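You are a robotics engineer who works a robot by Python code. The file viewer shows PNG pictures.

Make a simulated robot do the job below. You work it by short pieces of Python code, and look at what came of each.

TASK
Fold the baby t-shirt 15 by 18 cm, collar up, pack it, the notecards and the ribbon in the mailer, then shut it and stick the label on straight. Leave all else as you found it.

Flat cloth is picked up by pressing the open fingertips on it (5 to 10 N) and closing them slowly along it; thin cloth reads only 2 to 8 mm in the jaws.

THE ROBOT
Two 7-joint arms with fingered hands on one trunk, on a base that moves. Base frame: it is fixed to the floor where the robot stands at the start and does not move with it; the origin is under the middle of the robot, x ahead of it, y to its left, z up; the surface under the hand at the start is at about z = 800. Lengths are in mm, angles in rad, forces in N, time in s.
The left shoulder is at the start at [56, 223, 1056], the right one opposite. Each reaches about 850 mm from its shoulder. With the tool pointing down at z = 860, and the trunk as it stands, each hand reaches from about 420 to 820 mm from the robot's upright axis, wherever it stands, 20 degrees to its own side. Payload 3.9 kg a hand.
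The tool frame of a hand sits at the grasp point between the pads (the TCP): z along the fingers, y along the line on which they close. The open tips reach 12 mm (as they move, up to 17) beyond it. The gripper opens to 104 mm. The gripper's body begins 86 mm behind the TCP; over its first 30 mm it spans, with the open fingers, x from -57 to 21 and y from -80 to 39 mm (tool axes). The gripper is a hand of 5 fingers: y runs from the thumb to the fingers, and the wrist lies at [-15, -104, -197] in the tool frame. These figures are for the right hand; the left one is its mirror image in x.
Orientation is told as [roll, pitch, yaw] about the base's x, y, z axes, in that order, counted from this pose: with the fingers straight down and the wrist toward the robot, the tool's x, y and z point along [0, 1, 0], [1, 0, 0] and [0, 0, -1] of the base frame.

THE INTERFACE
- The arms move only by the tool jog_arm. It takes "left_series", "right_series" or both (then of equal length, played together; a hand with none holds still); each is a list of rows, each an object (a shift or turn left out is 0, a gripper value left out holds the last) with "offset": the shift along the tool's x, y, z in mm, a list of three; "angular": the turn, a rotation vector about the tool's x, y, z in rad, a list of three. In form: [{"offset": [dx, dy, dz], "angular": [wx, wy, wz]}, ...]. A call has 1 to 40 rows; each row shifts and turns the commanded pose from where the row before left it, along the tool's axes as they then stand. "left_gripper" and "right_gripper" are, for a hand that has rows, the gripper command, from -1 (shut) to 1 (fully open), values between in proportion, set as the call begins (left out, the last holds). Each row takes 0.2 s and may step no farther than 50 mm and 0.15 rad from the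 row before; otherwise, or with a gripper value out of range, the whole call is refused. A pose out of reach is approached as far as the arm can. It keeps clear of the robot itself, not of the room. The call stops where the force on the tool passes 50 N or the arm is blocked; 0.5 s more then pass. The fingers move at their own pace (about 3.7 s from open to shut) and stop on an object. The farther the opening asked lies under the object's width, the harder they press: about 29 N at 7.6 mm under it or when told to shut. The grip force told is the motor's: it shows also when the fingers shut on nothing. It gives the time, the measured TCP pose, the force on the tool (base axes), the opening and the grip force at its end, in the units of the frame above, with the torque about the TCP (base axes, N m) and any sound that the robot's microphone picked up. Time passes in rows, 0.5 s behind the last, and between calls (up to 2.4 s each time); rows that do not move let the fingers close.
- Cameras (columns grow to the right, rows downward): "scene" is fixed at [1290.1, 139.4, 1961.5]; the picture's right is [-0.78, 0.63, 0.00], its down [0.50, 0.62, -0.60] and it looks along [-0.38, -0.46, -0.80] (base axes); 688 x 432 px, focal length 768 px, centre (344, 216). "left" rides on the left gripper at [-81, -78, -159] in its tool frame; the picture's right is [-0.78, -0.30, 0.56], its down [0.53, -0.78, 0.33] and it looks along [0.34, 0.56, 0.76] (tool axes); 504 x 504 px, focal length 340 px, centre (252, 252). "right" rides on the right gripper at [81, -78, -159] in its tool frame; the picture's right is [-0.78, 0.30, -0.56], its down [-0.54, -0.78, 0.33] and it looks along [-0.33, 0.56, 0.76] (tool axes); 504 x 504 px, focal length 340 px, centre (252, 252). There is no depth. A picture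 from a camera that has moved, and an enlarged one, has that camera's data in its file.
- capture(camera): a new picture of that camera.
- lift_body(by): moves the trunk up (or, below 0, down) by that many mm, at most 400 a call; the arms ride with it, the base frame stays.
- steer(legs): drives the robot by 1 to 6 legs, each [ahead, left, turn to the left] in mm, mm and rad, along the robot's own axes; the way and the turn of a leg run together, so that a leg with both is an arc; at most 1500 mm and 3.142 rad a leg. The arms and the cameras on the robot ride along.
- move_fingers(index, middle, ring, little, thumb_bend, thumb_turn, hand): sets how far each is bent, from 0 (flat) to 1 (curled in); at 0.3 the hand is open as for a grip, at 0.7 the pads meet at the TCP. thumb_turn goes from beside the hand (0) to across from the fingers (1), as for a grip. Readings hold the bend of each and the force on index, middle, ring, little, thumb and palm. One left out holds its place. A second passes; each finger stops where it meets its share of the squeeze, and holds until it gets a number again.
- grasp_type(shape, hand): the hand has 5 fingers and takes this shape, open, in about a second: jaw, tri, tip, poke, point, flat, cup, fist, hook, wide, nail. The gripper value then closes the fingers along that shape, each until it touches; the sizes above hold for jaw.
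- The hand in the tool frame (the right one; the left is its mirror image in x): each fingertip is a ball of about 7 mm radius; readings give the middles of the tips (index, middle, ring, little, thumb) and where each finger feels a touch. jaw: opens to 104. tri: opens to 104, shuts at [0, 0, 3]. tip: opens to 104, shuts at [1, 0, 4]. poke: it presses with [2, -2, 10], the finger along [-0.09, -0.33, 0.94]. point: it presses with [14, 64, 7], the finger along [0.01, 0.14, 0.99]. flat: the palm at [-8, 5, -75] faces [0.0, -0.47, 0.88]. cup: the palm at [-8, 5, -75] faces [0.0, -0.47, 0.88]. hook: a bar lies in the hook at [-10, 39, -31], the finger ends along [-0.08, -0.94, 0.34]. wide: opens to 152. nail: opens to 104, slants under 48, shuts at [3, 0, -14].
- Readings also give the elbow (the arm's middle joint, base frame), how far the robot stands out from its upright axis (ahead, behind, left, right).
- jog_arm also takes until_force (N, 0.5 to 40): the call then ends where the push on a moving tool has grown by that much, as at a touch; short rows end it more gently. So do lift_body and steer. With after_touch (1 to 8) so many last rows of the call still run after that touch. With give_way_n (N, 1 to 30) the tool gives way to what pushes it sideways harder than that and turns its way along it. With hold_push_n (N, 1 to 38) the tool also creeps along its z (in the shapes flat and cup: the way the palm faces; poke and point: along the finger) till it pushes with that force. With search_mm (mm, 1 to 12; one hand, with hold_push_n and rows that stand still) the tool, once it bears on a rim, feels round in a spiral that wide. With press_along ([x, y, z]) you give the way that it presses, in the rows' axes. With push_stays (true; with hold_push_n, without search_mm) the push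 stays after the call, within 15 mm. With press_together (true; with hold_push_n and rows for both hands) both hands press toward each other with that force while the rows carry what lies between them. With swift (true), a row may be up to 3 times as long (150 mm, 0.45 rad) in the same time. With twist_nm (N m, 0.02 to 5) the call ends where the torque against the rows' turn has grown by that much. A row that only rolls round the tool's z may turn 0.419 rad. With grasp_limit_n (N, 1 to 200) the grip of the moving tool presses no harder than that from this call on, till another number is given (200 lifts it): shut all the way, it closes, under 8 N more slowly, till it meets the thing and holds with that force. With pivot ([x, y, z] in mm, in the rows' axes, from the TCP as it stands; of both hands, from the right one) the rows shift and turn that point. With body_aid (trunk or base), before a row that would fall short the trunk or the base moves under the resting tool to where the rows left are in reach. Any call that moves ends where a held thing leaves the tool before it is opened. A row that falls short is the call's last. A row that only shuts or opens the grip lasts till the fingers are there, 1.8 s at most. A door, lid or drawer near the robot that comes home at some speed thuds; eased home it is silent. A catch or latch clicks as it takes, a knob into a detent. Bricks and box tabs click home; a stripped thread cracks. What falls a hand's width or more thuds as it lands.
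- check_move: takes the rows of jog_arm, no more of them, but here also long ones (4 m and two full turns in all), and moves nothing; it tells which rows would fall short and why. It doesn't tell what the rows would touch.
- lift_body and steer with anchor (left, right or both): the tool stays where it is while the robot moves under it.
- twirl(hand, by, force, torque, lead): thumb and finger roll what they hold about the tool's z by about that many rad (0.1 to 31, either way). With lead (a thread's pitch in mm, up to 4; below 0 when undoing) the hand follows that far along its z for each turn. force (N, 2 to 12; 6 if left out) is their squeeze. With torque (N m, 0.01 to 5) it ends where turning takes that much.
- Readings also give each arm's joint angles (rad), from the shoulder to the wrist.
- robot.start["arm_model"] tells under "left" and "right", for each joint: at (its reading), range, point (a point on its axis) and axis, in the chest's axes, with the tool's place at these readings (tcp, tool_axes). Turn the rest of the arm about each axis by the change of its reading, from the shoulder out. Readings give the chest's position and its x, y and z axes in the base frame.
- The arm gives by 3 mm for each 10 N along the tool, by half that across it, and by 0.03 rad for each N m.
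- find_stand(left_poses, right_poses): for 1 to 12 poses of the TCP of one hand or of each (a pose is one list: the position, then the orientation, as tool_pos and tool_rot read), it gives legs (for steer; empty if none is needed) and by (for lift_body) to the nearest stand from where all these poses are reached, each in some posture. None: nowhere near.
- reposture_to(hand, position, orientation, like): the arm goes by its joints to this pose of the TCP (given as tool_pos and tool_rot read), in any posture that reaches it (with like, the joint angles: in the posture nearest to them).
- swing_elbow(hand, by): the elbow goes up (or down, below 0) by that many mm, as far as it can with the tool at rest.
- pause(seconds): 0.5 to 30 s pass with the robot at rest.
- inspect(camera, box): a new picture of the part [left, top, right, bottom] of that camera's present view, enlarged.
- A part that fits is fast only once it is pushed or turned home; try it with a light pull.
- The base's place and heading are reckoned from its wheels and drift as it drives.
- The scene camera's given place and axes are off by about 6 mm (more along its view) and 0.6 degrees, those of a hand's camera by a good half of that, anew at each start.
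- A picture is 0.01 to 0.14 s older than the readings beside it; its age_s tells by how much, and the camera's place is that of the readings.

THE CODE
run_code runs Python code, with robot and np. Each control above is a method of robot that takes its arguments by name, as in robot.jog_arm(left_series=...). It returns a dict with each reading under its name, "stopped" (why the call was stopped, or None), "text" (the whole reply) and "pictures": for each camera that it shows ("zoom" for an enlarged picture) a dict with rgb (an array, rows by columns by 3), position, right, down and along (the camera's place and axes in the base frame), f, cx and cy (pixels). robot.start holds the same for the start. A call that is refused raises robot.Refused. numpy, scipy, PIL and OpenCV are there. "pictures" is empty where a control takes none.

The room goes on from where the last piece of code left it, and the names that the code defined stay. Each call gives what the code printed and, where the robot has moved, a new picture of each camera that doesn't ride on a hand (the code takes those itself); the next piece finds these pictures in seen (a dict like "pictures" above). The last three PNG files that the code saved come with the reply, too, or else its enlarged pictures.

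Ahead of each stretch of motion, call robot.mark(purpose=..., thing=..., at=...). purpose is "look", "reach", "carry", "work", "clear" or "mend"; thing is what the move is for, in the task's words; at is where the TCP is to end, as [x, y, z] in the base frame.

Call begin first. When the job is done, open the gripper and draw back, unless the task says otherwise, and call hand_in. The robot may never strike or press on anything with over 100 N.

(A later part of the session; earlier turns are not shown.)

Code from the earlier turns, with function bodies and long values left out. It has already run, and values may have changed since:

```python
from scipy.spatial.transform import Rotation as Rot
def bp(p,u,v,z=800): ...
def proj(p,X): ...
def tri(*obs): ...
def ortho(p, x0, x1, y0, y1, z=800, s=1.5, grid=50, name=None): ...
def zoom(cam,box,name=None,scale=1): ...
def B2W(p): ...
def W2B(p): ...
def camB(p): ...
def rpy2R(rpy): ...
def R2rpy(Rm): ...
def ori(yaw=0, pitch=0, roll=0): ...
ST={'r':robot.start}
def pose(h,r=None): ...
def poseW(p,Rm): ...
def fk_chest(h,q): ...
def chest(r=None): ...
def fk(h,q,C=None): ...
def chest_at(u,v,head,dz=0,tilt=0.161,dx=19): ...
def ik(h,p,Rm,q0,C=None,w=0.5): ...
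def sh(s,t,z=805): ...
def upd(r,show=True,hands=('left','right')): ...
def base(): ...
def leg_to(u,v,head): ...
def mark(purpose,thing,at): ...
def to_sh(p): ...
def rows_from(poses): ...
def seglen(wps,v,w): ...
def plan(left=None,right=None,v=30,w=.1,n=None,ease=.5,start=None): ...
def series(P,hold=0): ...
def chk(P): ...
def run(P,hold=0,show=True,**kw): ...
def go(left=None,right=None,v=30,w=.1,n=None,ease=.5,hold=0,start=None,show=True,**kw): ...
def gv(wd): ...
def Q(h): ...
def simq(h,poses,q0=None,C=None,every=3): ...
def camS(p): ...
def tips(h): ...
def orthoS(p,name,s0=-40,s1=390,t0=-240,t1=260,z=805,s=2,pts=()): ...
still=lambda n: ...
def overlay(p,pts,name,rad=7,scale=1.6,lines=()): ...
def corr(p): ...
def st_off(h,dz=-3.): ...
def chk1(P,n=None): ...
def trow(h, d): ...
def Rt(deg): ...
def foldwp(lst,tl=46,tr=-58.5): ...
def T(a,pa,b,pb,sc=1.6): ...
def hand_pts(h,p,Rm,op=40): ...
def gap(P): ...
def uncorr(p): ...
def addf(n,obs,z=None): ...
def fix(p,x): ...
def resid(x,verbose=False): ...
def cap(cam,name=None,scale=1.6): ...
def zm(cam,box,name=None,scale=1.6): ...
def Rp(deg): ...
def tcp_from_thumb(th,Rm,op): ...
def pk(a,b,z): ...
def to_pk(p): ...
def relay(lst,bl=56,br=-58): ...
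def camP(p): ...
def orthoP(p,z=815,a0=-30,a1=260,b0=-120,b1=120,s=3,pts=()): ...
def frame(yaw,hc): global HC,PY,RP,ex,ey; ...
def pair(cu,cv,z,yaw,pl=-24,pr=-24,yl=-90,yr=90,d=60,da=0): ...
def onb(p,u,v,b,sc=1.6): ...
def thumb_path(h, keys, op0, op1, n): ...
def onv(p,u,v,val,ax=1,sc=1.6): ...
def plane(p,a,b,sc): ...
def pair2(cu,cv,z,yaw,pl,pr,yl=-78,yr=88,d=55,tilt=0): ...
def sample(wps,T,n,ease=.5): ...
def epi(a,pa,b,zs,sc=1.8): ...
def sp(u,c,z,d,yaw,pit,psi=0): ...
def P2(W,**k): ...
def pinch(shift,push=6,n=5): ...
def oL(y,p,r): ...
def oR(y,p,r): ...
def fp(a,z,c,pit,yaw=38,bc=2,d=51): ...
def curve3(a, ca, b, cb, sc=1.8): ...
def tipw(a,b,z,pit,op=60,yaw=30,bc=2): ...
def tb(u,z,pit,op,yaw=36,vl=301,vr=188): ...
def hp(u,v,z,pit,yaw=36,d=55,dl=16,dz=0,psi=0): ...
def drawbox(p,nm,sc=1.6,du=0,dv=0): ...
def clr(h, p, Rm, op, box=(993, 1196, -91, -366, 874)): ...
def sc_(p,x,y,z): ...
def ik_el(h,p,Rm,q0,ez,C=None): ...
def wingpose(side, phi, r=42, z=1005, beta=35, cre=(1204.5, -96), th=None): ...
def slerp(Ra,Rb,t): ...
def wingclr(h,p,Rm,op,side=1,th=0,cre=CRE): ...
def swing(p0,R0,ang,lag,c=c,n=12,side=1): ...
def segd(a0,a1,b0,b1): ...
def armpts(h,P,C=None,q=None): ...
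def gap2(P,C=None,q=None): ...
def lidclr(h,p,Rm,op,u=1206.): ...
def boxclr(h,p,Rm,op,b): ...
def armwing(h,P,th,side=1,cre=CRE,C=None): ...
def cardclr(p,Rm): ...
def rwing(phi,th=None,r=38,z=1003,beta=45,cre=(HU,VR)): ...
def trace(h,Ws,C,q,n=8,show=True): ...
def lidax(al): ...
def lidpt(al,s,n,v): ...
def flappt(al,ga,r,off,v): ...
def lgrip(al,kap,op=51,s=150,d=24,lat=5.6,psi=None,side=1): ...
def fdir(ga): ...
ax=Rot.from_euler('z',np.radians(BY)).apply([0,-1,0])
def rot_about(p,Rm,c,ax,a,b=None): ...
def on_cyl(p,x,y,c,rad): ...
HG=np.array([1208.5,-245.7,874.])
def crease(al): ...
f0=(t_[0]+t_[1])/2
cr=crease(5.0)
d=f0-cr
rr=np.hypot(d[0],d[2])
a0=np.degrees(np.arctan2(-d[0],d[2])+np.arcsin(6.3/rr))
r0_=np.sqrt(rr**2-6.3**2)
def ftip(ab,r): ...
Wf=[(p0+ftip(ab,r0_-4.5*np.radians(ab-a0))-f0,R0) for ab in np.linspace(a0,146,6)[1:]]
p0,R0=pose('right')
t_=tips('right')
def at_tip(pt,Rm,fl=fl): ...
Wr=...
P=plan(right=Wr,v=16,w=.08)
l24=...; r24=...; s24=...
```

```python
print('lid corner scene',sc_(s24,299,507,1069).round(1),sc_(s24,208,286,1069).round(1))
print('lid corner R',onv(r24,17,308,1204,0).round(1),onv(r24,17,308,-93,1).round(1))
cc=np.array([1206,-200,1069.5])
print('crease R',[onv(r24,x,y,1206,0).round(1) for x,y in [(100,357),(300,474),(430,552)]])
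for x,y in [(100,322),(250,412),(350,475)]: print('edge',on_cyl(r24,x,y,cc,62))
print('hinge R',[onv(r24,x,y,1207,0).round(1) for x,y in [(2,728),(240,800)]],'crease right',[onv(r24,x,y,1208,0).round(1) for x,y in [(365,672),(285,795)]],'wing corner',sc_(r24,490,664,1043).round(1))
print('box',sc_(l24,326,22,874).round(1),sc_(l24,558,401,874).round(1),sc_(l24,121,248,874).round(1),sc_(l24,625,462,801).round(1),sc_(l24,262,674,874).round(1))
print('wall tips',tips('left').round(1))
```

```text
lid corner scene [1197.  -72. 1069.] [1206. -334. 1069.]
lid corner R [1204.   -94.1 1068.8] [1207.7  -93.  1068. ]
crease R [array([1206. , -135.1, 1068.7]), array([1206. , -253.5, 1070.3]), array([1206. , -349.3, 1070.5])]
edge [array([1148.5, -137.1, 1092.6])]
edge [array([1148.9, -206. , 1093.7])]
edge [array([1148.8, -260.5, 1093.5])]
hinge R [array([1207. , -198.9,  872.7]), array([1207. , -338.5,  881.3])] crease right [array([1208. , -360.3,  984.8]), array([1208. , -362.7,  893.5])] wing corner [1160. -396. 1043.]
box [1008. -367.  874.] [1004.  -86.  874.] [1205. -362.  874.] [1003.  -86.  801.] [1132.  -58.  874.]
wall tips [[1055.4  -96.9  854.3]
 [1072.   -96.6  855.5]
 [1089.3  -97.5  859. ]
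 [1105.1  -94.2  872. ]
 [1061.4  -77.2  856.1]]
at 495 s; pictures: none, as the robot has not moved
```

```python
BX=dict(o=np.array([1207.8,-226.8,874.]),yaw=1.0,hw=134.3)
def BR(): return Rot.from_euler('z',np.radians(BX['yaw'])).as_matrix()
def LA(al):
    S,N=lidax(al); Rz=BR(); return Rz@S,Rz@N,Rz[:,1]
def LP(al,s,n,l):
    S,N,L=LA(al); return BX['o']+s*S+n*N+l*L
WOUT=[(2,7),(22,27),(54,45),(83,55),(105,60),(126,61),(156,61),(170,60),(180,30),(190,1)]
def panels(al,tl,tr,ga,which='lwrf'):
    pts=[]; hw=BX['hw']
    if 'l' in which: pts+=[LP(al,s,0,l) for s in np.linspace(0,196,15) for l in np.linspace(-hw-1,hw+1,19)]
    for key,sd,th in (('w',1,tl),('r',-1,tr)):
        if key in which:
            t=np.radians(th); pts+=[LP(al,s,-d*f*np.sin(t),sd*(hw+d*f*np.cos(t))) for s,d in WOUT for f in np.linspace(0,1,6)]
    if 'f' in which:
        g=np.radians(ga); pts+=[LP(al,196+r*np.cos(g),-r*np.sin(g),l*(1-max(0,r-40)/22*.12)) for r in np.linspace(0,62,6) for l in np.linspace(-129,129,19)]
    return np.array(pts)
def hand2(h,p,Rm,op):
    sx=1 if h=='right' else -1; a=op/2+7
    fy=lambda k:k[0]+k[1]*a
    pts=[(6,a,4,7),(-11,a,4,7),(-28,a,0,7),(-42,a+1,-13,7),(0,-a,3,7.5)]
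    for x,dz in ((8,0),(-11,0),(-29,-3),(-45,-14)):
        pts+=[(x,22+.68*a,-17+dz*.7,8.5),(x,35+.42*a,-46+dz*.5,9.5),(x,30+.2*a,-68,10.5)]
    pts+=[(0,-20-.7*a,-18,9.5),(0,-32-.45*a,-40,13),(0,-42-.2*a,-65,22),(0,25,-95,22),(-38,25,-95,22),(0,-58,-95,24),(-18,-10,-125,36),(-15,-50,-160,36),(-15,-104,-197,52),(85,-85,-168,28),(50,-95,-185,12)]
    return np.array([np.r_[p+Rm@np.array([sx*x,y,z]),r] for x,y,z,r in pts])
def pclr(H,pts,skip=()):
    d=(np.linalg.norm(H[:,None,:3]-pts[None],axis=2).min(1)-H[:,3]); d[list(skip)]=999; i=d.argmin(); return int(round(d[i])),int(i)
from scipy.optimize import brentq
def lgrip2(al,kap,lam=12,op=56,s=150,d=26,lat=1.6,gapn=7.0):
    S,N,L=LA(al); ch=op+14; k=np.radians(kap)
    def Rof(ps):
        y=np.sin(ps)*N-np.cos(ps)*L; z=-np.cos(k)*S-np.sin(k)*(np.cos(ps)*N+np.sin(ps)*L); R_=np.c_[np.cross(y,z),y,z]
        A=Rot.from_rotvec(N*np.radians(lam)).as_matrix()
        if (A@S)@L<0: A=A.T
        return A@R_
    ps=brentq(lambda ps:(Rof(ps)@np.array([-6,ch,1]))@N-(d+gapn),0,1.3)
    Rm=Rof(ps); return LP(al,s,-d,BX['hw']+lat)-Rm@np.array([0,-ch/2,4.]),Rm
O_rw=rwing(14,beta=48)[1]
def rpoke(al,lat=1.6,s=150,d=26,Rm=None):
    Rm=O_rw if Rm is None else Rm
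    return LP(al,s,-d,-BX['hw']-lat)-Rm@np.array([6,8,4.]),Rm
ALS=[1,15,30,45,56,65]; KAP=[2,8,17,27,35,42]
for al,k in zip(ALS,KAP):
    a=lgrip2(al,k); b=rpoke(al); pn=panels(al,101,101,66)
    print(al,a[0].round(0),np.degrees(R2rpy(a[1])).round(0),pclr(hand2('left',*a,56),pn,(0,4)),'|',b[0].round(0),pclr(hand2('right',*b,2),pn,(0,)),'cam',hand2('left',*a,56)[-2].round(0))
preL=lgrip2(1,2,lat=62,gapn=10); preR=rpoke(1,lat=62,d=22)
pl,Rl=pose('left'); pr,Rr=pose('right')
WL=[((1063,-88,895),Rl),((1085,-15,945),slerp(Rl,preL[1],.25)),((1140,25,998),slerp(Rl,preL[1],.65)),((1190,0,1024),slerp(Rl,preL[1],.95)),preL]
WR=[((1075,-290,1100),slerp(Rr,O_rw,.12)),((1078,-370,1075),slerp(Rr,O_rw,.45)),((1115,-438,1045),slerp(Rr,O_rw,.8)),((1160,-445,1027),slerp(Rr,O_rw,.97)),preR]
P=plan(WL,WR,v=28,w=.1); pn=panels(1,59,55,66)
for h,op in (('left',56),('right',20)): print(h,[pclr(hand2(h,p,Rm,op),pn)[0] for p,Rm in P[h]])
print(gap2(P).min()); chk1(P); qa=simq('left',P['left'],every=5); qb=simq('right',P['right'],every=3)
print('closing'); trace('left',[preL]+[lgrip2(a,k) for a,k in zip(ALS,KAP)],None,qa,n=4); trace('right',[preR]+[rpoke(a) for a in ALS],None,qb,n=4)
```

```text
1 [1196. -119. 1034.] [ -8. -11. -56.] (5, 5) | [1172. -368. 1022.] (7, 4) cam [1080.  -58. 1193.   28.]
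15 [1158. -119. 1027.] [ -1. -18. -59.] (6, 5) | [1137. -369. 1011.] (5, 4) cam [1020.  -47. 1162.   28.]
30 [1121. -120. 1009.] [  4. -25. -64.] (9, 5) | [1103. -369.  990.] (4, 4) cam [ 971.  -31. 1120.   28.]
45 [1089. -120.  983.] [ 10. -30. -72.] (12, 5) | [1076. -370.  961.] (3, 4) cam [ 936.  -13. 1070.   28.]
56 [1071. -120.  959.] [ 14. -33. -78.] (13, 1) | [1062. -370.  935.] (4, 4) cam [ 920.    0. 1031.   28.]
65 [1060. -120.  937.] [ 18. -34. -84.] (12, 1) | [1054. -370.  913.] (4, 4) cam [ 913.   11. 1000.   28.]
left [39, 37, 36, 31, 21, 12, 9, 26, 34, 37, 43, 44, 31, 14, 5]
right [50, 53, 54, 52, 51, 50, 58, 54, 44, 40, 37, 37, 33, 26, 20]
154
check: every row is in reach
left 0 [1062.  -91.  859.] [ 0.99  0.28 -0.81  1.71  1.13 -1.48 -0.35] 0.0 0.0 elb [957. 256. 919.] wr [1076.   13. 1056.]
left 5 [1079.  -29.  935.] [ 1.05  0.41 -0.65  1.82  1.25 -1.59 -0.23] 0.0 0.0 elb [967. 297. 945.] wr [1083.   85. 1128.]
left 10 [1167.   17. 1012.] [ 1.17  0.46 -0.5   1.66  1.22 -1.57 -0.05] 0.0 0.0 elb [982. 314. 983.] wr [1133.  150. 1189.]
left 14 [1197.  -58. 1034.] [ 1.28  0.29 -0.58  1.49  1.06 -1.49  0.1 ] 0.0 0.0 elb [1002.  254. 1006.] wr [1148.   78. 1205.]
right 0 [1083. -260. 1107.] [ 1.98  1.2  -1.81  2.4   0.05 -0.97  1.65] 0.0 0.0 elb [ 682. -525. 1148.] wr [ 862. -282. 1136.]
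right 3 [1075. -309. 1095.] [ 2.07  1.36 -1.83  2.31  0.39 -0.71  1.51] 0.0 0.0 elb [ 628. -534. 1139.] wr [ 862. -342. 1155.]
right 6 [1079. -378. 1072.] [ 2.15  1.44 -1.88  2.04  1.2  -0.53  0.94] 0.0 0.0 elb [ 603. -535. 1133.] wr [ 887. -435. 1171.]
right 9 [1115. -438. 1045.] [ 2.02  1.29 -1.82  1.56  2.   -0.67  0.34] 0.0 0.0 elb [ 653. -532. 1143.] wr [ 954. -528. 1173.]
right 12 [1168. -442. 1025.] [ 1.88  1.05 -1.76  1.17  2.26 -0.84  0.19] 0.0 0.0 elb [ 731. -510. 1145.] wr [1030. -554. 1161.]
right 14 [1177. -428. 1023.] [ 1.88  1.01 -1.76  1.16  2.26 -0.84  0.22] 0.0 0.0 elb [ 741. -506. 1146.] wr [1041. -542. 1159.]
closing
l [1196. -119. 1034.] [ -8. -11. -56.] [ 1.34  0.15 -0.64  1.35  1.02 -1.43  0.08] 0.0 0.0 elb [1006.  209. 1020.] wr [1152.   19. 1205.] 516
l [1158. -119. 1027.] [ -1. -18. -59.] [ 1.21  0.22 -0.66  1.66  0.91 -1.37  0.14] 0.0 0.0 elb [994. 233. 982.] wr [1092.   28. 1182.] 455
l [1121. -120. 1009.] [  4. -25. -64.] [ 1.07  0.28 -0.68  1.89  0.83 -1.27  0.14] 0.0 0.0 elb [973. 256. 943.] wr [1044.   41. 1144.] 402
l [1089. -120.  983.] [ 10. -30. -72.] [ 0.92  0.34 -0.7   2.04  0.77 -1.13  0.06] 0.0 0.0 elb [946. 280. 909.] wr [1012.   54. 1100.] 366
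l [1071. -120.  959.] [ 14. -33. -78.] [ 0.83  0.39 -0.73  2.09  0.77 -1.   -0.05] 0.0 0.0 elb [926. 299. 890.] wr [ 998.   62. 1065.] 353
l [1060. -120.  937.] [ 18. -34. -84.] [ 0.77  0.43 -0.77  2.09  0.8  -0.88 -0.16] 0.0 0.0 elb [912. 315. 882.] wr [ 994.   68. 1038.] 351
r [1172. -368. 1022.] [ 42.  -0. -14.] [ 1.95  1.03 -1.84  1.38  2.13 -0.71  0.46] 0.0 0.0 elb [ 734. -507. 1156.] wr [1036. -482. 1159.] 511
r [1137. -369. 1011.] [ 42.  -0. -14.] [ 1.97  1.14 -1.87  1.54  2.08 -0.67  0.5 ] 0.0 0.0 elb [ 700. -520. 1151.] wr [1001. -482. 1148.] 481
r [1103. -369.  990.] [ 42.  -0. -14.] [ 1.97  1.24 -1.9   1.67  2.02 -0.63  0.53] 0.0 0.0 elb [ 668. -529. 1140.] wr [ 967. -483. 1126.] 453
r [1076. -370.  961.] [ 42.  -0. -14.] [ 1.94  1.33 -1.93  1.76  1.99 -0.57  0.52] 0.0 0.0 elb [ 643. -534. 1129.] wr [ 940. -483. 1097.] 432
r [1062. -370.  935.] [ 42.  -0. -14.] [ 1.89  1.36 -1.95  1.8   1.98 -0.52  0.48] 0.0 0.0 elb [ 631. -535. 1122.] wr [ 926. -484. 1072.] 423
r [1054. -370.  913.] [ 42.  -0. -14.] [ 1.85  1.38 -1.97  1.82  1.99 -0.46  0.44] 0.0 0.0 elb [ 627. -536. 1117.] wr [ 918. -484. 1049.] 419
at 495 s; pictures: scene
```

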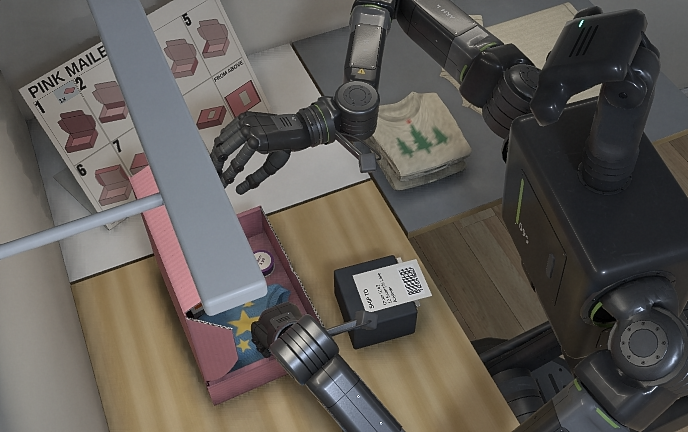

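```python
mark('clear','mailer (left wall)',(1062,-90,910))
p0,R0=pose('left')
run({'left':[(p0,R0),(p0+[0,1.5,1],R0),(p0+[0,3,2],R0)]},left_gripper=gv(26))
upd(robot.lift_body(by=50))
preL=lgrip2(1,2,lat=62,gapn=18); preR=rpoke(1,lat=62,d=22)
pl,Rl=pose('left'); pr,Rr=pose('right')
WL=[((1078,-15,948),slerp(Rl,preL[1],.25)),((1135,32,998),slerp(Rl,preL[1],.65)),((1192,5,1026),slerp(Rl,preL[1],.95)),preL]
WR=[((1078,-355,1115),slerp(Rr,O_rw,.38)),((1115,-435,1060),slerp(Rr,O_rw,.8)),((1160,-445,1030),slerp(Rr,O_rw,.97)),preR]
P=plan(WL,WR,v=28,w=.1); pn=panels(1,59,55,66)
cl={h:[pclr(hand2(h,p,Rm,op),pn)[0] for p,Rm in P[h]] for h,op in (('left',56),('right',20))}; print(cl)
if min(min(cl['left']),min(cl['right']))>=7 and chk1(P):
    mark('reach','mailer (both wings)',preL[0])
    run(P,left_gripper=gv(56),right_gripper=gv(3))
    print(tips('left').round(1),tips('right').round(1),Q('left'),Q('right'))
    l25=cap('left','l.png'); r25=cap('right','r.png'); s25=cap('scene','a.png')
```

```text
t 495.7 stopped None
left p [1061.7  -87.7  856. ] rpy [  0.    0.1 -90. ] F [ 0.9 -0.3 -0.5] w 20.0 g 0.0 ff [0.0, 0.1, 0.0, 0.0, 0.0, 0.1] elb [955. 260. 918.]
  | left joints allow a turn about the tool's z of: [2.618, -1.571]
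t 496.9 stopped None
left p [1062.1  -87.5  905.3] rpy [ -0.1   0.2 -90. ] F [ 0.8  0.  -0.4] w 24.6 g 0.1 ff [0.0, 0.0, 0.0, 0.0, 0.1, 0.0] elb [948. 261. 978.]
right p [1084.2 -261.  1155.4] rpy [  0.  -54.6   1.9] F [-1.7  1.3 -1.4] w 31.7 g 0.1 ff [0.0, 0.1, 0.0, 0.1, 0.0, 0.1] elb [ 692. -509. 1083.]
{'left': [35, 33, 30, 19, 17, 11, 27, 37, 43, 45, 52, 54, 41, 25, 14], 'right': [77, 77, 73, 66, 59, 56, 57, 62, 49, 40, 36, 37, 33, 26, 20]}
check: every row is in reach
t 500.2 stopped None
left p [1199.1  -54.4 1034.9] rpy [ -9.7  -9.4 -44.9] F [ 0.7  0.5 -0.7] w 53.6 g 0.0 ff [0.0, 0.1, 0.0, 0.0, 0.0, 0.0] elb [ 977.  267. 1034.]
right p [1176.9 -427.4 1023.2] rpy [ 41.9   0.2 -13.9] F [-1.8  2.1 -3.2] w 3.5 g 0.1 ff [0.0, 0.0, 0.1, 0.0, 0.0, 0.0] elb [ 746. -490. 1101.]
  | left joints allow a turn about the tool's z of: [1.396, -2.443]
  | right joints allow a turn about the tool's z of: [1.571, -0.873]
[[1218.4  -82.9 1037.4]
 [1231.1  -72.9 1035.1]
 [1243.7  -60.9 1036.3]
 [1255.7  -50.1 1045.7]
 [1173.4  -30.6 1026.9]] [[1187.  -422.5 1024.2]
 [1183.1 -435.5 1012.6]
 [1180.6 -449.  1005.8]
 [1178.4 -468.8 1003.4]
 [1168.7 -422.7 1021.3]] [ 1.15  0.32 -0.63  1.51  0.96 -1.4   0.21] [ 1.27  0.92 -0.92  1.11  1.75 -1.03  0.3 ]
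at 500 s; pictures: scene, l.png, r.png, a.png
```

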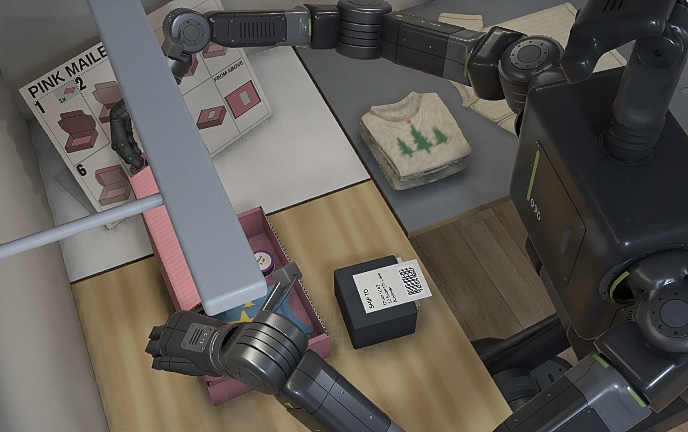

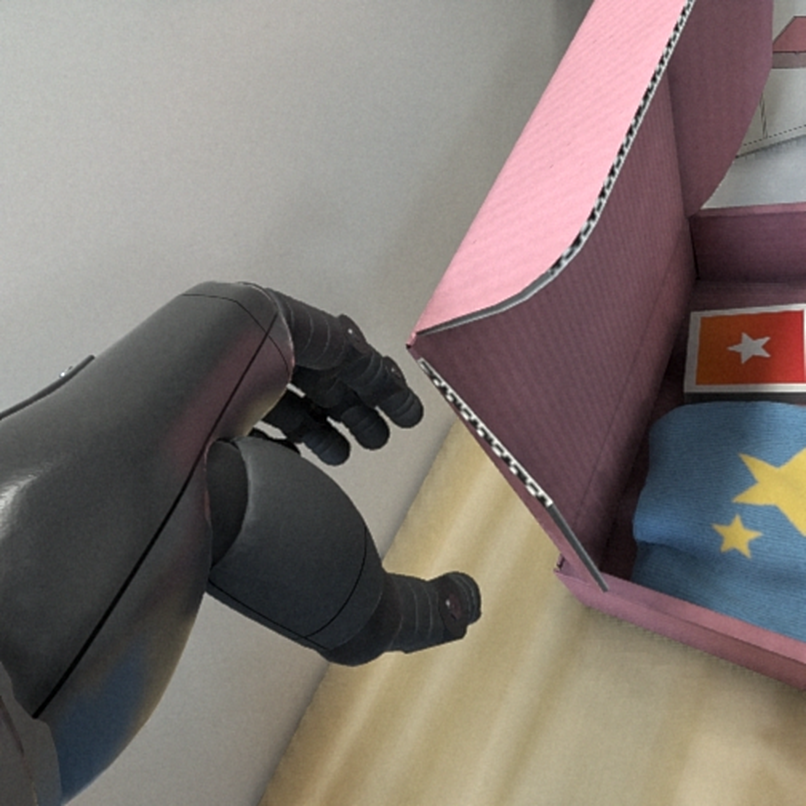

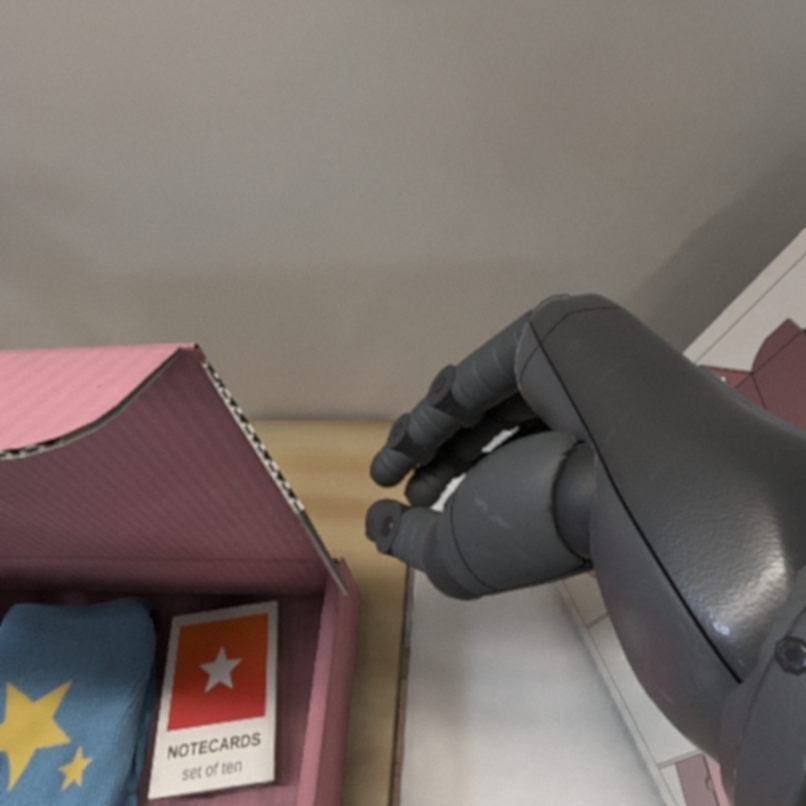

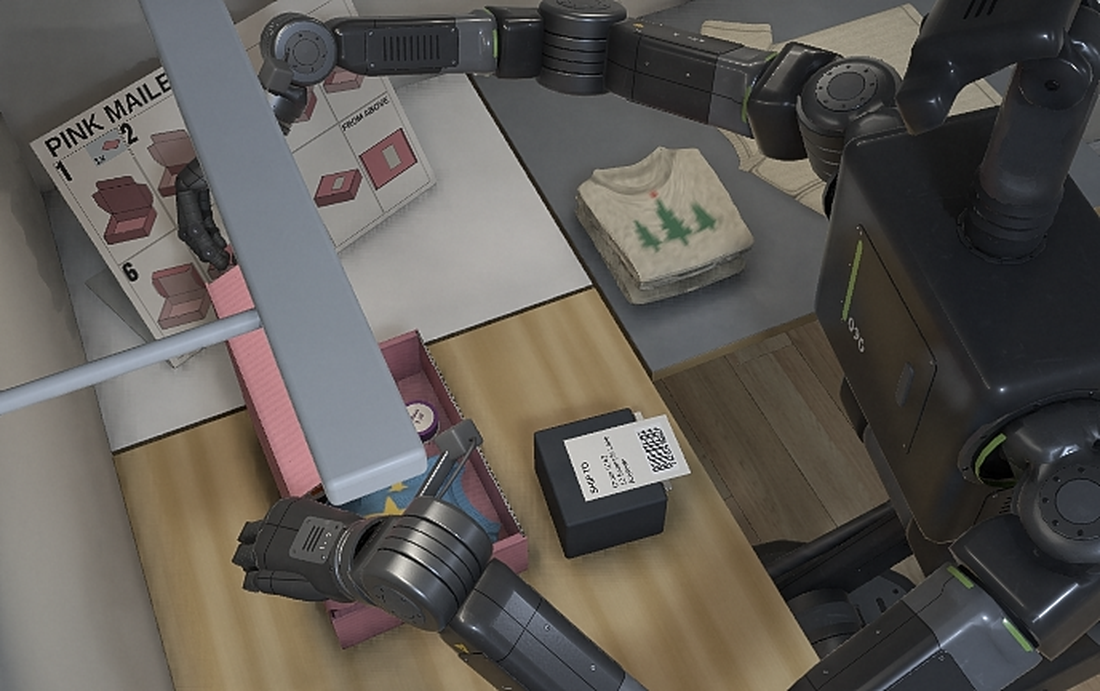

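```python
zl=zm('left',[230,190,400,380],'l.png'); zr=zm('right',[100,200,260,400],'r.png')
print('L corner',sc_(l25,409,347,1070).round(1),'wing start',sc_(l25,422,361,1063).round(1),'wing corner',sc_(l25,550,505,1043).round(1),'hinge',sc_(l25,557,569,874).round(1),sc_(l25,566,562,874).round(1),'far hinge',sc_(l25,690,215,874).round(1))
print('R corner',sc_(r25,197,346,1070).round(1),'wing start',sc_(r25,207,364,1063).round(1),'wing corner',sc_(r25,302,513,1043).round(1),'hinge',sc_(r25,343,560,874).round(1),sc_(r25,328,561,874).round(1))
print('R wall',sc_(r25,314,700,874).round(1),sc_(r25,328,700,874).round(1),'L wall',sc_(l25,700,610,874).round(1),sc_(l25,700,630,874).round(1))
print('model',LP(1,196,0,134.3).round(1),LP(1,196,0,-134.3).round(1),LP(0,0,0,134.3).round(1),LP(0,0,0,-134.3).round(1))
```

```text
L corner [1205.  -91. 1070.] wing start [1203.  -91. 1063.] wing corner [1152.  -62. 1043.] hinge [1205.  -81.  874.] [1201.  -86.  874.] far hinge [1207. -365.  874.]
R corner [1208. -360. 1070.] wing start [1206. -362. 1063.] wing corner [1160. -399. 1043.] hinge [1211. -373.  874.] [1210. -364.  874.]
R wall [1133. -368.  874.] [1133. -375.  874.] L wall [1132.  -87.  874.] [1129.  -77.  874.]
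model [1202.   -92.6 1070. ] [1206.7 -361.1 1070. ] [1205.5  -92.5  874. ] [1210.1 -361.1  874. ]
at 500 s; pictures: l.png, r.png
```

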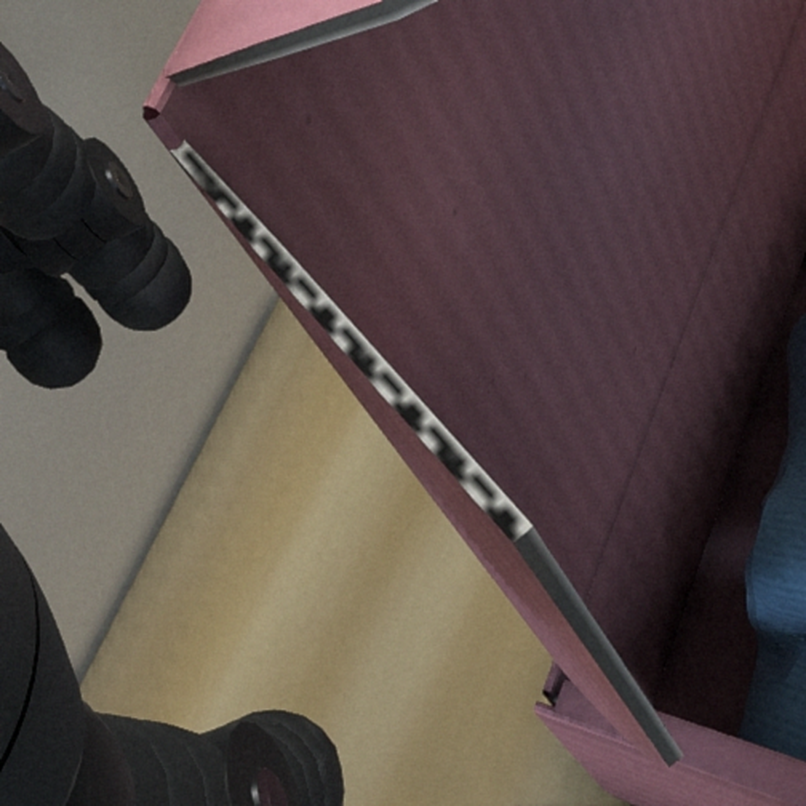

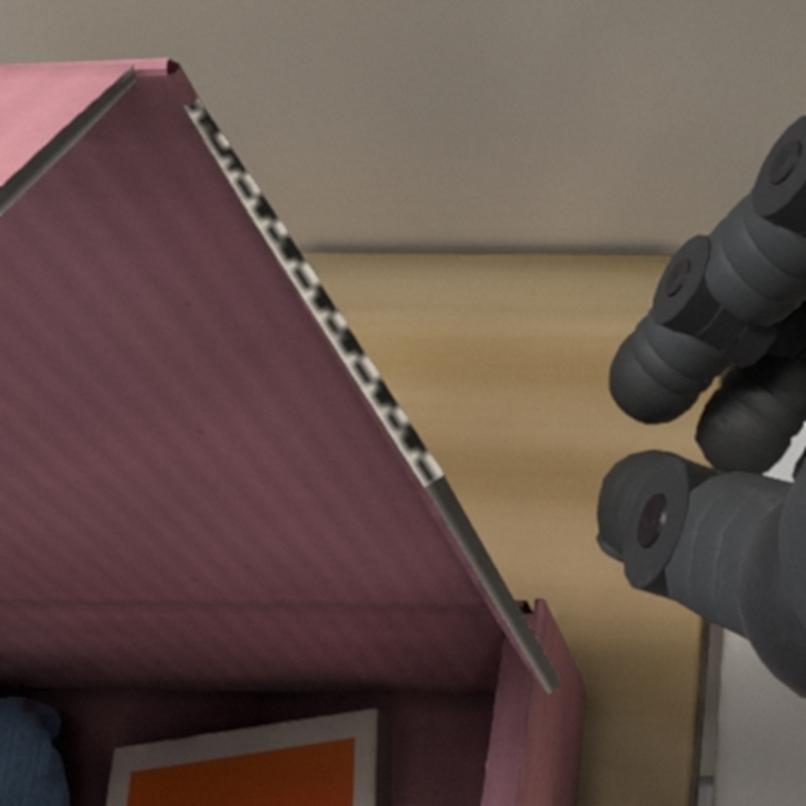

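```python
BX['o']=np.array([1207.6,-225.8,874.]); BX['hw']=133.5
pl,Rl=pose('left'); pr,Rr=pose('right')
TL=(tips('left')-pl)@Rl; TR=(tips('right')-pr)@Rr; print(TL.round(1),TR.round(1))
def lgrip2(al,kap,lam=12,s=150,d=26,lat=1.6,gapn=7.5):
    S,N,L=LA(al); k=np.radians(kap)
    def Rof(ps):
        y=np.sin(ps)*N-np.cos(ps)*L; z=-np.cos(k)*S-np.sin(k)*(np.cos(ps)*N+np.sin(ps)*L); R_=np.c_[np.cross(y,z),y,z]
        A=Rot.from_rotvec(N*np.radians(lam)).as_matrix()
        if (A@S)@L<0: A=A.T
        return A@R_
    ps=brentq(lambda ps:(Rof(ps)@(TL[0]-TL[4]))@N-(d+gapn),0,1.3)
    Rm=Rof(ps); return LP(al,s,-d,BX['hw']+lat)-Rm@TL[4],Rm
def rpoke(al,lat=1.6,s=150,d=26,Rm=None):
    Rm=O_rw if Rm is None else Rm
    return LP(al,s,-d,-BX['hw']-lat)-Rm@TR[0],Rm
W=[(lgrip2(.5,2,lat=23,d=23,gapn=14),rpoke(.5,lat=36,d=21)),(lgrip2(1,2,lat=10,d=25,gapn=10),rpoke(1,lat=11,d=24)),(lgrip2(1.5,2,lat=1.2,d=26),rpoke(1.5,lat=1.2,d=26))]
P=P2(W,v=12,w=.06); print(len(P['left']))
if chk1(P):
    mark('work','mailer (hold both wings in)',W[-1][0][0])
    run(P)
    print(tips('left').round(1),tips('right').round(1))
    l26=cap('left','l.png'); r26=cap('right','r.png'); s26=cap('scene','a.png')
```

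```text
[[ -6.   33.7   4.1]
 [ 10.2  35.3   4. ]
 [ 27.2  36.    0. ]
 [ 41.6  38.4 -11.8]
 [ -0.9 -35.8   2.4]] [[  6.    8.7   4. ]
 [-11.8   8.    3.6]
 [-26.6   8.9  -0.5]
 [-42.9  11.5 -11.9]
 [  0.6  -9.    3.2]]
8
check: every row is in reach
t 502.1 stopped None
left p [1196.  -119.1 1032.4] rpy [ -7.1 -11.  -55.7] F [0.9 4.  0.2] w 57.9 g 8.3 ff [0.4, 0.0, 0.0, 0.1, 3.7, 0.0] elb [ 984.  221. 1046.]
right p [1170.  -368.5 1022.6] rpy [ 42.2  -0.4 -14.2] F [-1.4 -2.1 -3.7] w 2.4 g 0.1 ff [4.6, 0.0, 0.0, 0.0, 0.1, 0.1] elb [ 735. -495. 1095.]
  | left joints allow a turn about the tool's z of: [1.047, -2.269]
  | right joints allow a turn about the tool's z of: [1.92, -1.222]
[[1209.6 -150.6 1035.6]
 [1224.  -143.1 1034. ]
 [1237.1 -132.  1035.9]
 [1251.4 -123.3 1046.6]
 [1176.   -86.8 1021.6]] [[1180.2 -363.8 1023.7]
 [1176.3 -376.7 1012.1]
 [1173.8 -390.2 1005.2]
 [1171.5 -410.  1002.7]
 [1160.8 -363.2 1021.1]]
at 503 s; pictures: scene, l.png, r.png, a.png
```

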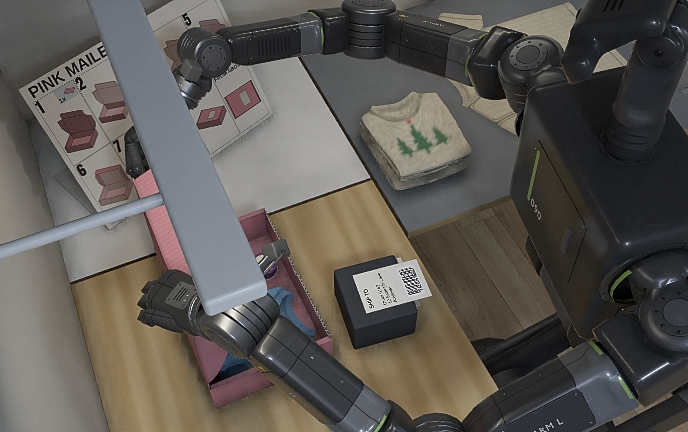

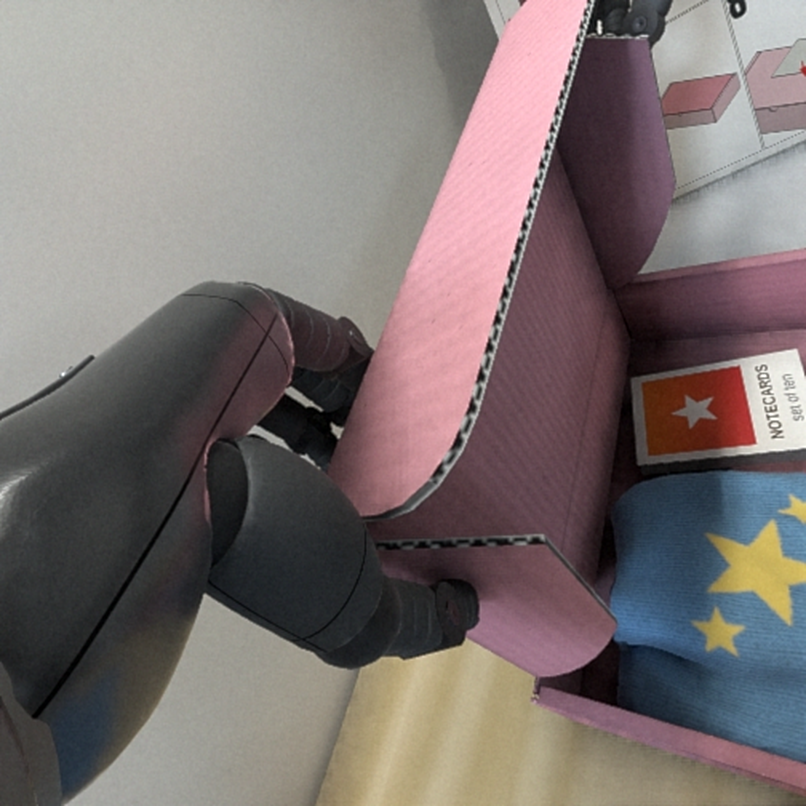

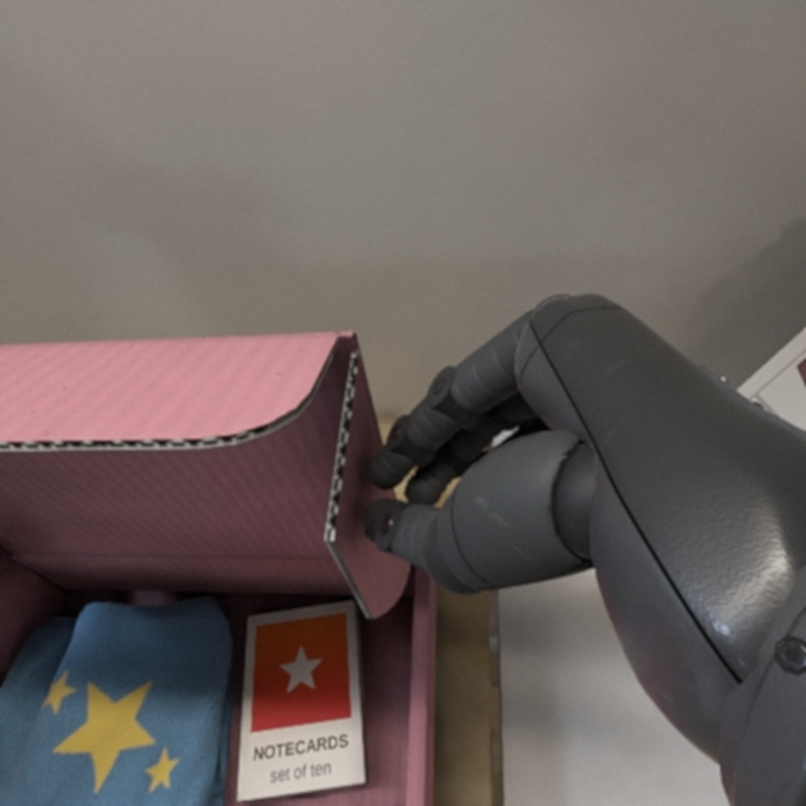

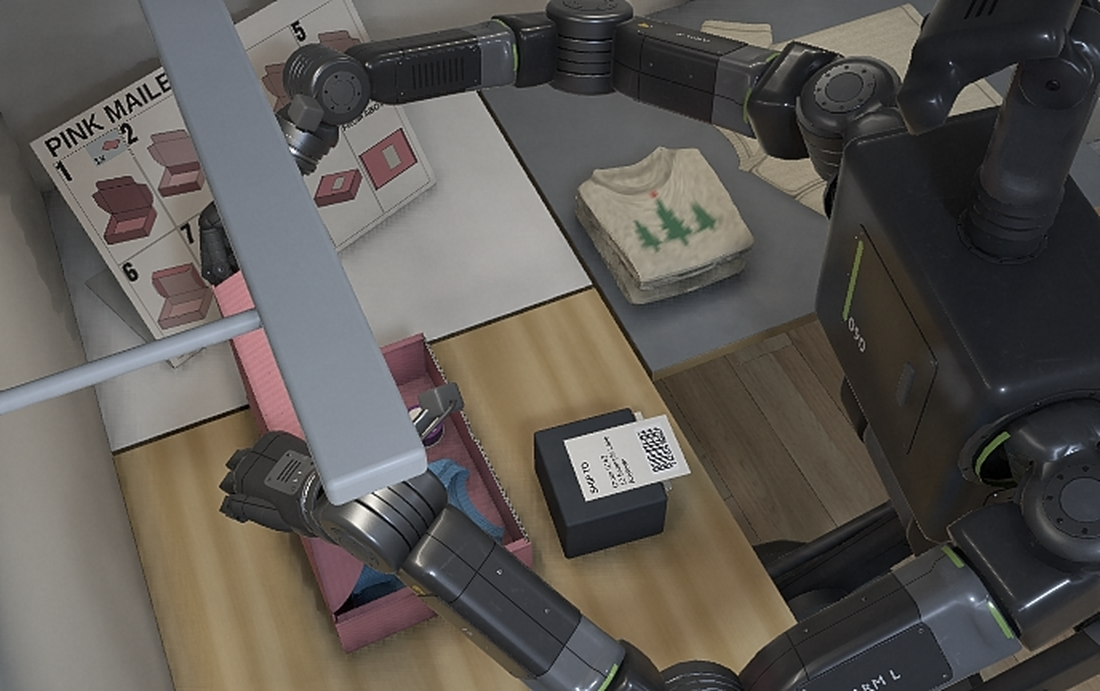

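```python
print('L wing top edge',sc_(l26,385,546,1061).round(1),sc_(l26,543,540,1043).round(1),'hinge',sc_(l26,534,700,874).round(1),'wall in',sc_(l26,560,690,874).round(1),sc_(l26,800,762,874).round(1),'far hinge',sc_(l26,615,291,874).round(1),'far wall',sc_(l26,800,262,874).round(1))
print('R corner',sc_(r26,354,333,1070).round(1),'crease',sc_(r26,2,346,1070).round(1),'wing',sc_(r26,354,356,1063).round(1),sc_(r26,329,541,1043).round(1),'wall in',sc_(r26,413,600,874).round(1),sc_(r26,405,800,874).round(1),'hinge line',sc_(r26,20,554,874).round(1),sc_(r26,320,558,874).round(1))
print('scene FL rim',sc_(s26,531,541,874).round(1),sc_(s24,527,536,874).round(1),'FR',sc_(s26,423,334,874).round(1),sc_(s24,416,331,874).round(1),'BL bottom',sc_(s26,348,652,801).round(1),sc_(s24,343,647,801).round(1))
```

```text
L wing top edge [1181.  -93. 1061.] [1146. -106. 1043.] hinge [1203.  -76.  874.] wall in [1191.  -84.  874.] [1093.  -85.  874.] far hinge [1201. -353.  874.] far wall [1091. -357.  874.]
R corner [1204. -355. 1070.] crease [1203. -227. 1070.] wing [1201. -354. 1063.] [1143. -350. 1043.] wall in [1181. -358.  874.] [1087. -359.  874.] hinge line [1204.  -92.  874.] [1206. -298.  874.]
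scene FL rim [996. -60. 874.] [997. -67. 874.] FR [1004. -345.  874.] [1009. -352.  874.] BL bottom [1197.  -57.  801.] [1199.  -64.  801.]
at 503 s; pictures: none, as the robot has not moved
```

```python
BX['o']=np.array([1204.2,-219.5,874.]); BX['yaw']=0.4
pl,Rl=pose('left'); pr,Rr=pose('right')
TL=(tips('left')-pl)@Rl; TR=(tips('right')-pr)@Rr
def inlid(p,al): S,N,L=LA(al); d=p-BX['o']; return np.array([d@S,d@N,d@L])
a0=0.5
th=inlid(tips('left')[4],a0); ix=inlid(tips('left')[0],a0); rt=inlid(tips('right')[0],a0); print(th.round(1),ix.round(1),rt.round(1))
def kap(al): return np.interp(al,[0,15,30,45,56,65,90],[2,8,17,27,35,42,50])
def both(al):
    f=min(1,al/20)
    return lgrip2(al,kap(al),s=th[0],d=-th[1],lat=th[2]-BX['hw'],gapn=ix[1]), rpoke(al,lat=-rt[2]-BX['hw']-1.5*f,s=rt[0],d=-rt[1])
print(both(a0)[0][0]-pl,both(a0)[1][0]-pr)
W=[both(a) for a in (8,16,24,32,39,45)]
P=P2(W,n=11,ease=.4)
if chk1(P) and np.linalg.norm(both(a0)[0][0]-pl)<2.5:
    mark('work','mailer (close the lid, wings inside)',W[-1][0][0])
    run(P,until_force=9)
    print(tips('left').round(1),tips('right').round(1))
    l27=cap('left','l.png'); r27=cap('right','r.png'); s27=cap('scene','a.png')
```

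```text
[147.9 -26.  132.9] [161.5   7.3  68.9] [ 149.9  -23.7 -144.1]
[ 0.1  -0.08 -0.44] [ 0.01 -0.    0.08]
check: every row is in reach
t 508.9 stopped None
left p [1087.9 -119.2  983.6] rpy [  9.5 -30.5 -71.7] F [1.6 4.3 1.3] w 55.7 g 0.6 ff [1.7, 0.0, 0.0, 0.1, 3.5, 0.0] elb [912. 296. 943.]
right p [1071.5 -366.2  963. ] rpy [ 41.8   0.2 -14.1] F [-2.6 -1.6 -2.4] w 2.4 g 0.0 ff [3.9, 0.0, 0.1, 0.0, 0.1, 0.0] elb [ 636. -526. 1101.]
  | left joints allow a turn about the tool's z of: [3.491, -1.222]
  | right joints allow a turn about the tool's z of: [2.793, -2.094]
[[1094.3 -150.4  996.5]
 [1107.6 -142.4  998.3]
 [1120.2 -130.9 1001.8]
 [1130.4 -122.5 1014.4]
 [1078.6  -87.3  961.6]] [[1081.4 -360.7  963.7]
 [1077.7 -374.3  952.4]
 [1075.2 -387.9  945.6]
 [1072.9 -407.6  943.2]
 [1062.3 -362.   960.7]]
at 509 s; pictures: scene, l.png, r.png, a.png
```

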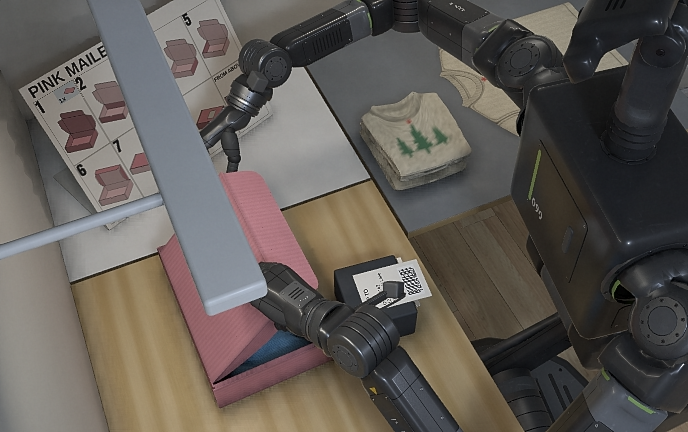

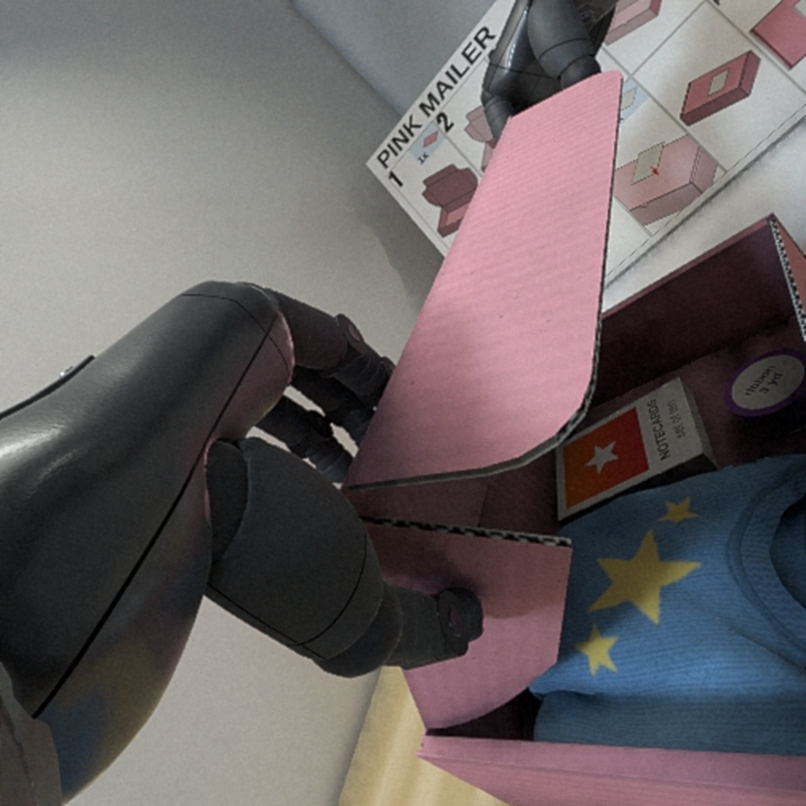

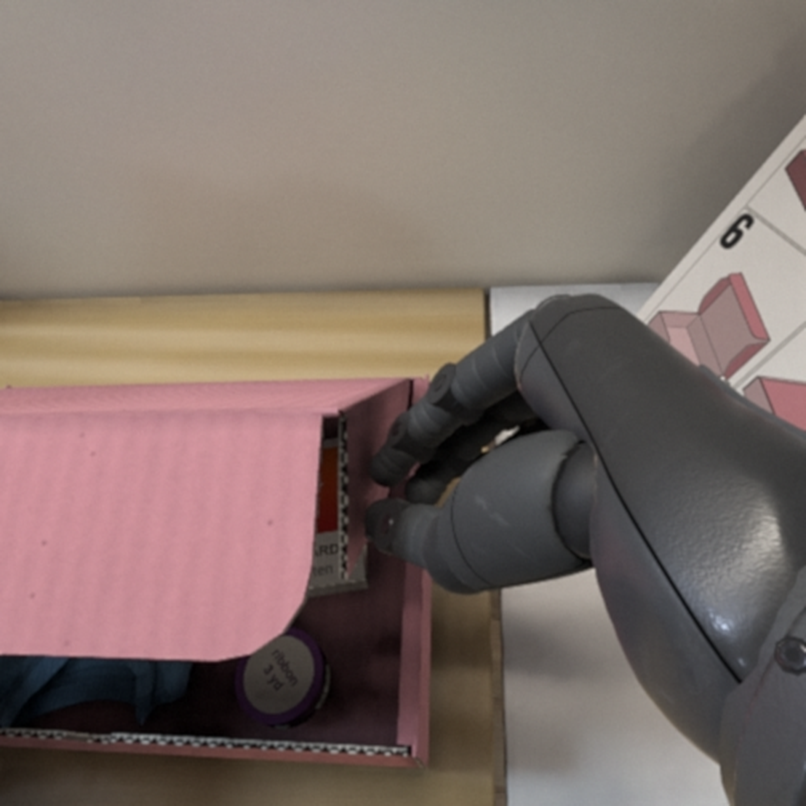

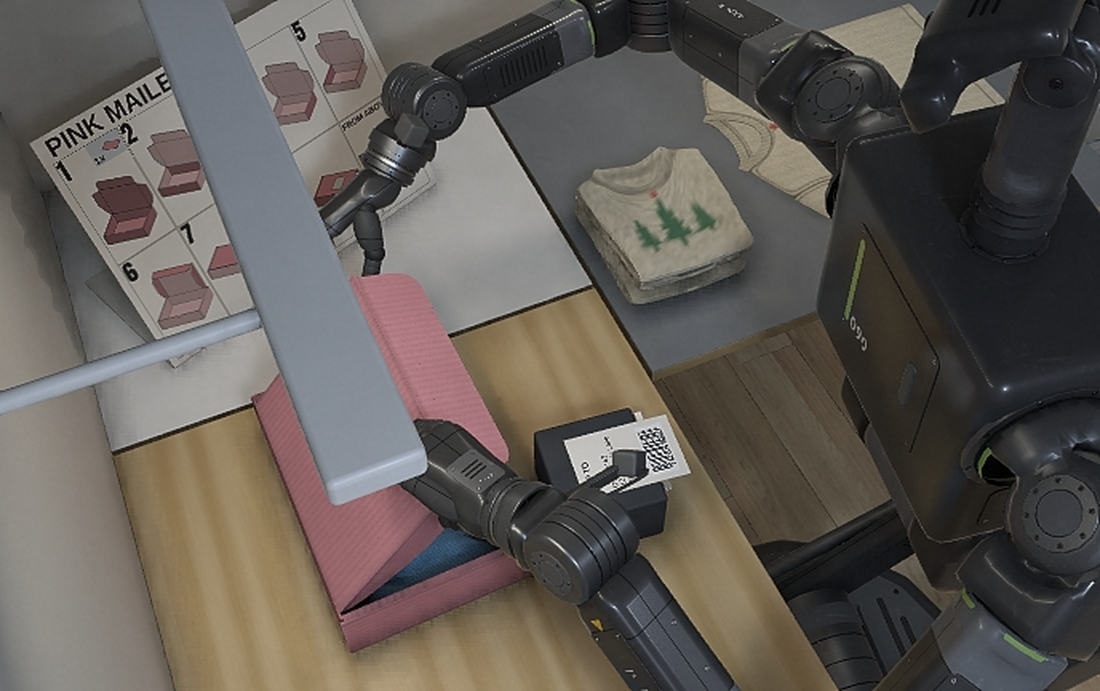

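```python
print('hinge R',sc_(r27,415,379,874).round(1),sc_(r27,8,390,874).round(1),'front wall',sc_(r27,408,751,874).round(1),sc_(r27,5,733,874).round(1),'L hinge',sc_(l27,420,755,874).round(1))
W=[both(a) for a in (52,59,65)]
P=P2(W,n=6,ease=.4)
if chk1(P):
    run(P,until_force=9)
    print(tips('left').round(1),tips('right').round(1))
    l28=cap('left','l.png'); r28=cap('right','r.png'); s28=cap('scene','a.png')
```

```text
hinge R [1200. -357.  874.] [1197.  -77.  874.] front wall [1002. -364.  874.] [ 999. -184.  874.] L hinge [1193.  -71.  874.]
check: every row is in reach
t 511.6 stopped None
left p [1057.7 -118.9  936.5] rpy [ 18.  -33.9 -85.1] F [0.9 2.6 1.6] w 55.8 g 0.4 ff [2.0, 0.0, 0.0, 0.0, 2.8, 0.0] elb [884. 332. 929.]
right p [1048.9 -367.7  914.3] rpy [ 41.9   0.3 -14. ] F [-2.2  0.  -3.6] w 3.8 g 0.1 ff [1.3, 0.0, 0.1, 0.0, 1.2, 0.0] elb [ 618. -527. 1097.]
  | left joints allow a turn about the tool's z of: [4.887, -1.047]
  | right joints allow a turn about the tool's z of: [3.142, 0.0]
[[1057.6 -151.2  951.3]
 [1071.5 -144.2  954.3]
 [1085.1 -134.6  959.2]
 [1094.8 -127.2  972.8]
 [1055.6  -86.4  912.5]] [[1059.4 -364.2  916.3]
 [1055.1 -375.8  903.7]
 [1052.6 -389.3  896.9]
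 [1050.4 -409.1  894.5]
 [1040.8 -363.6  912.1]]
at 512 s; pictures: scene, l.png, r.png, a.png
```

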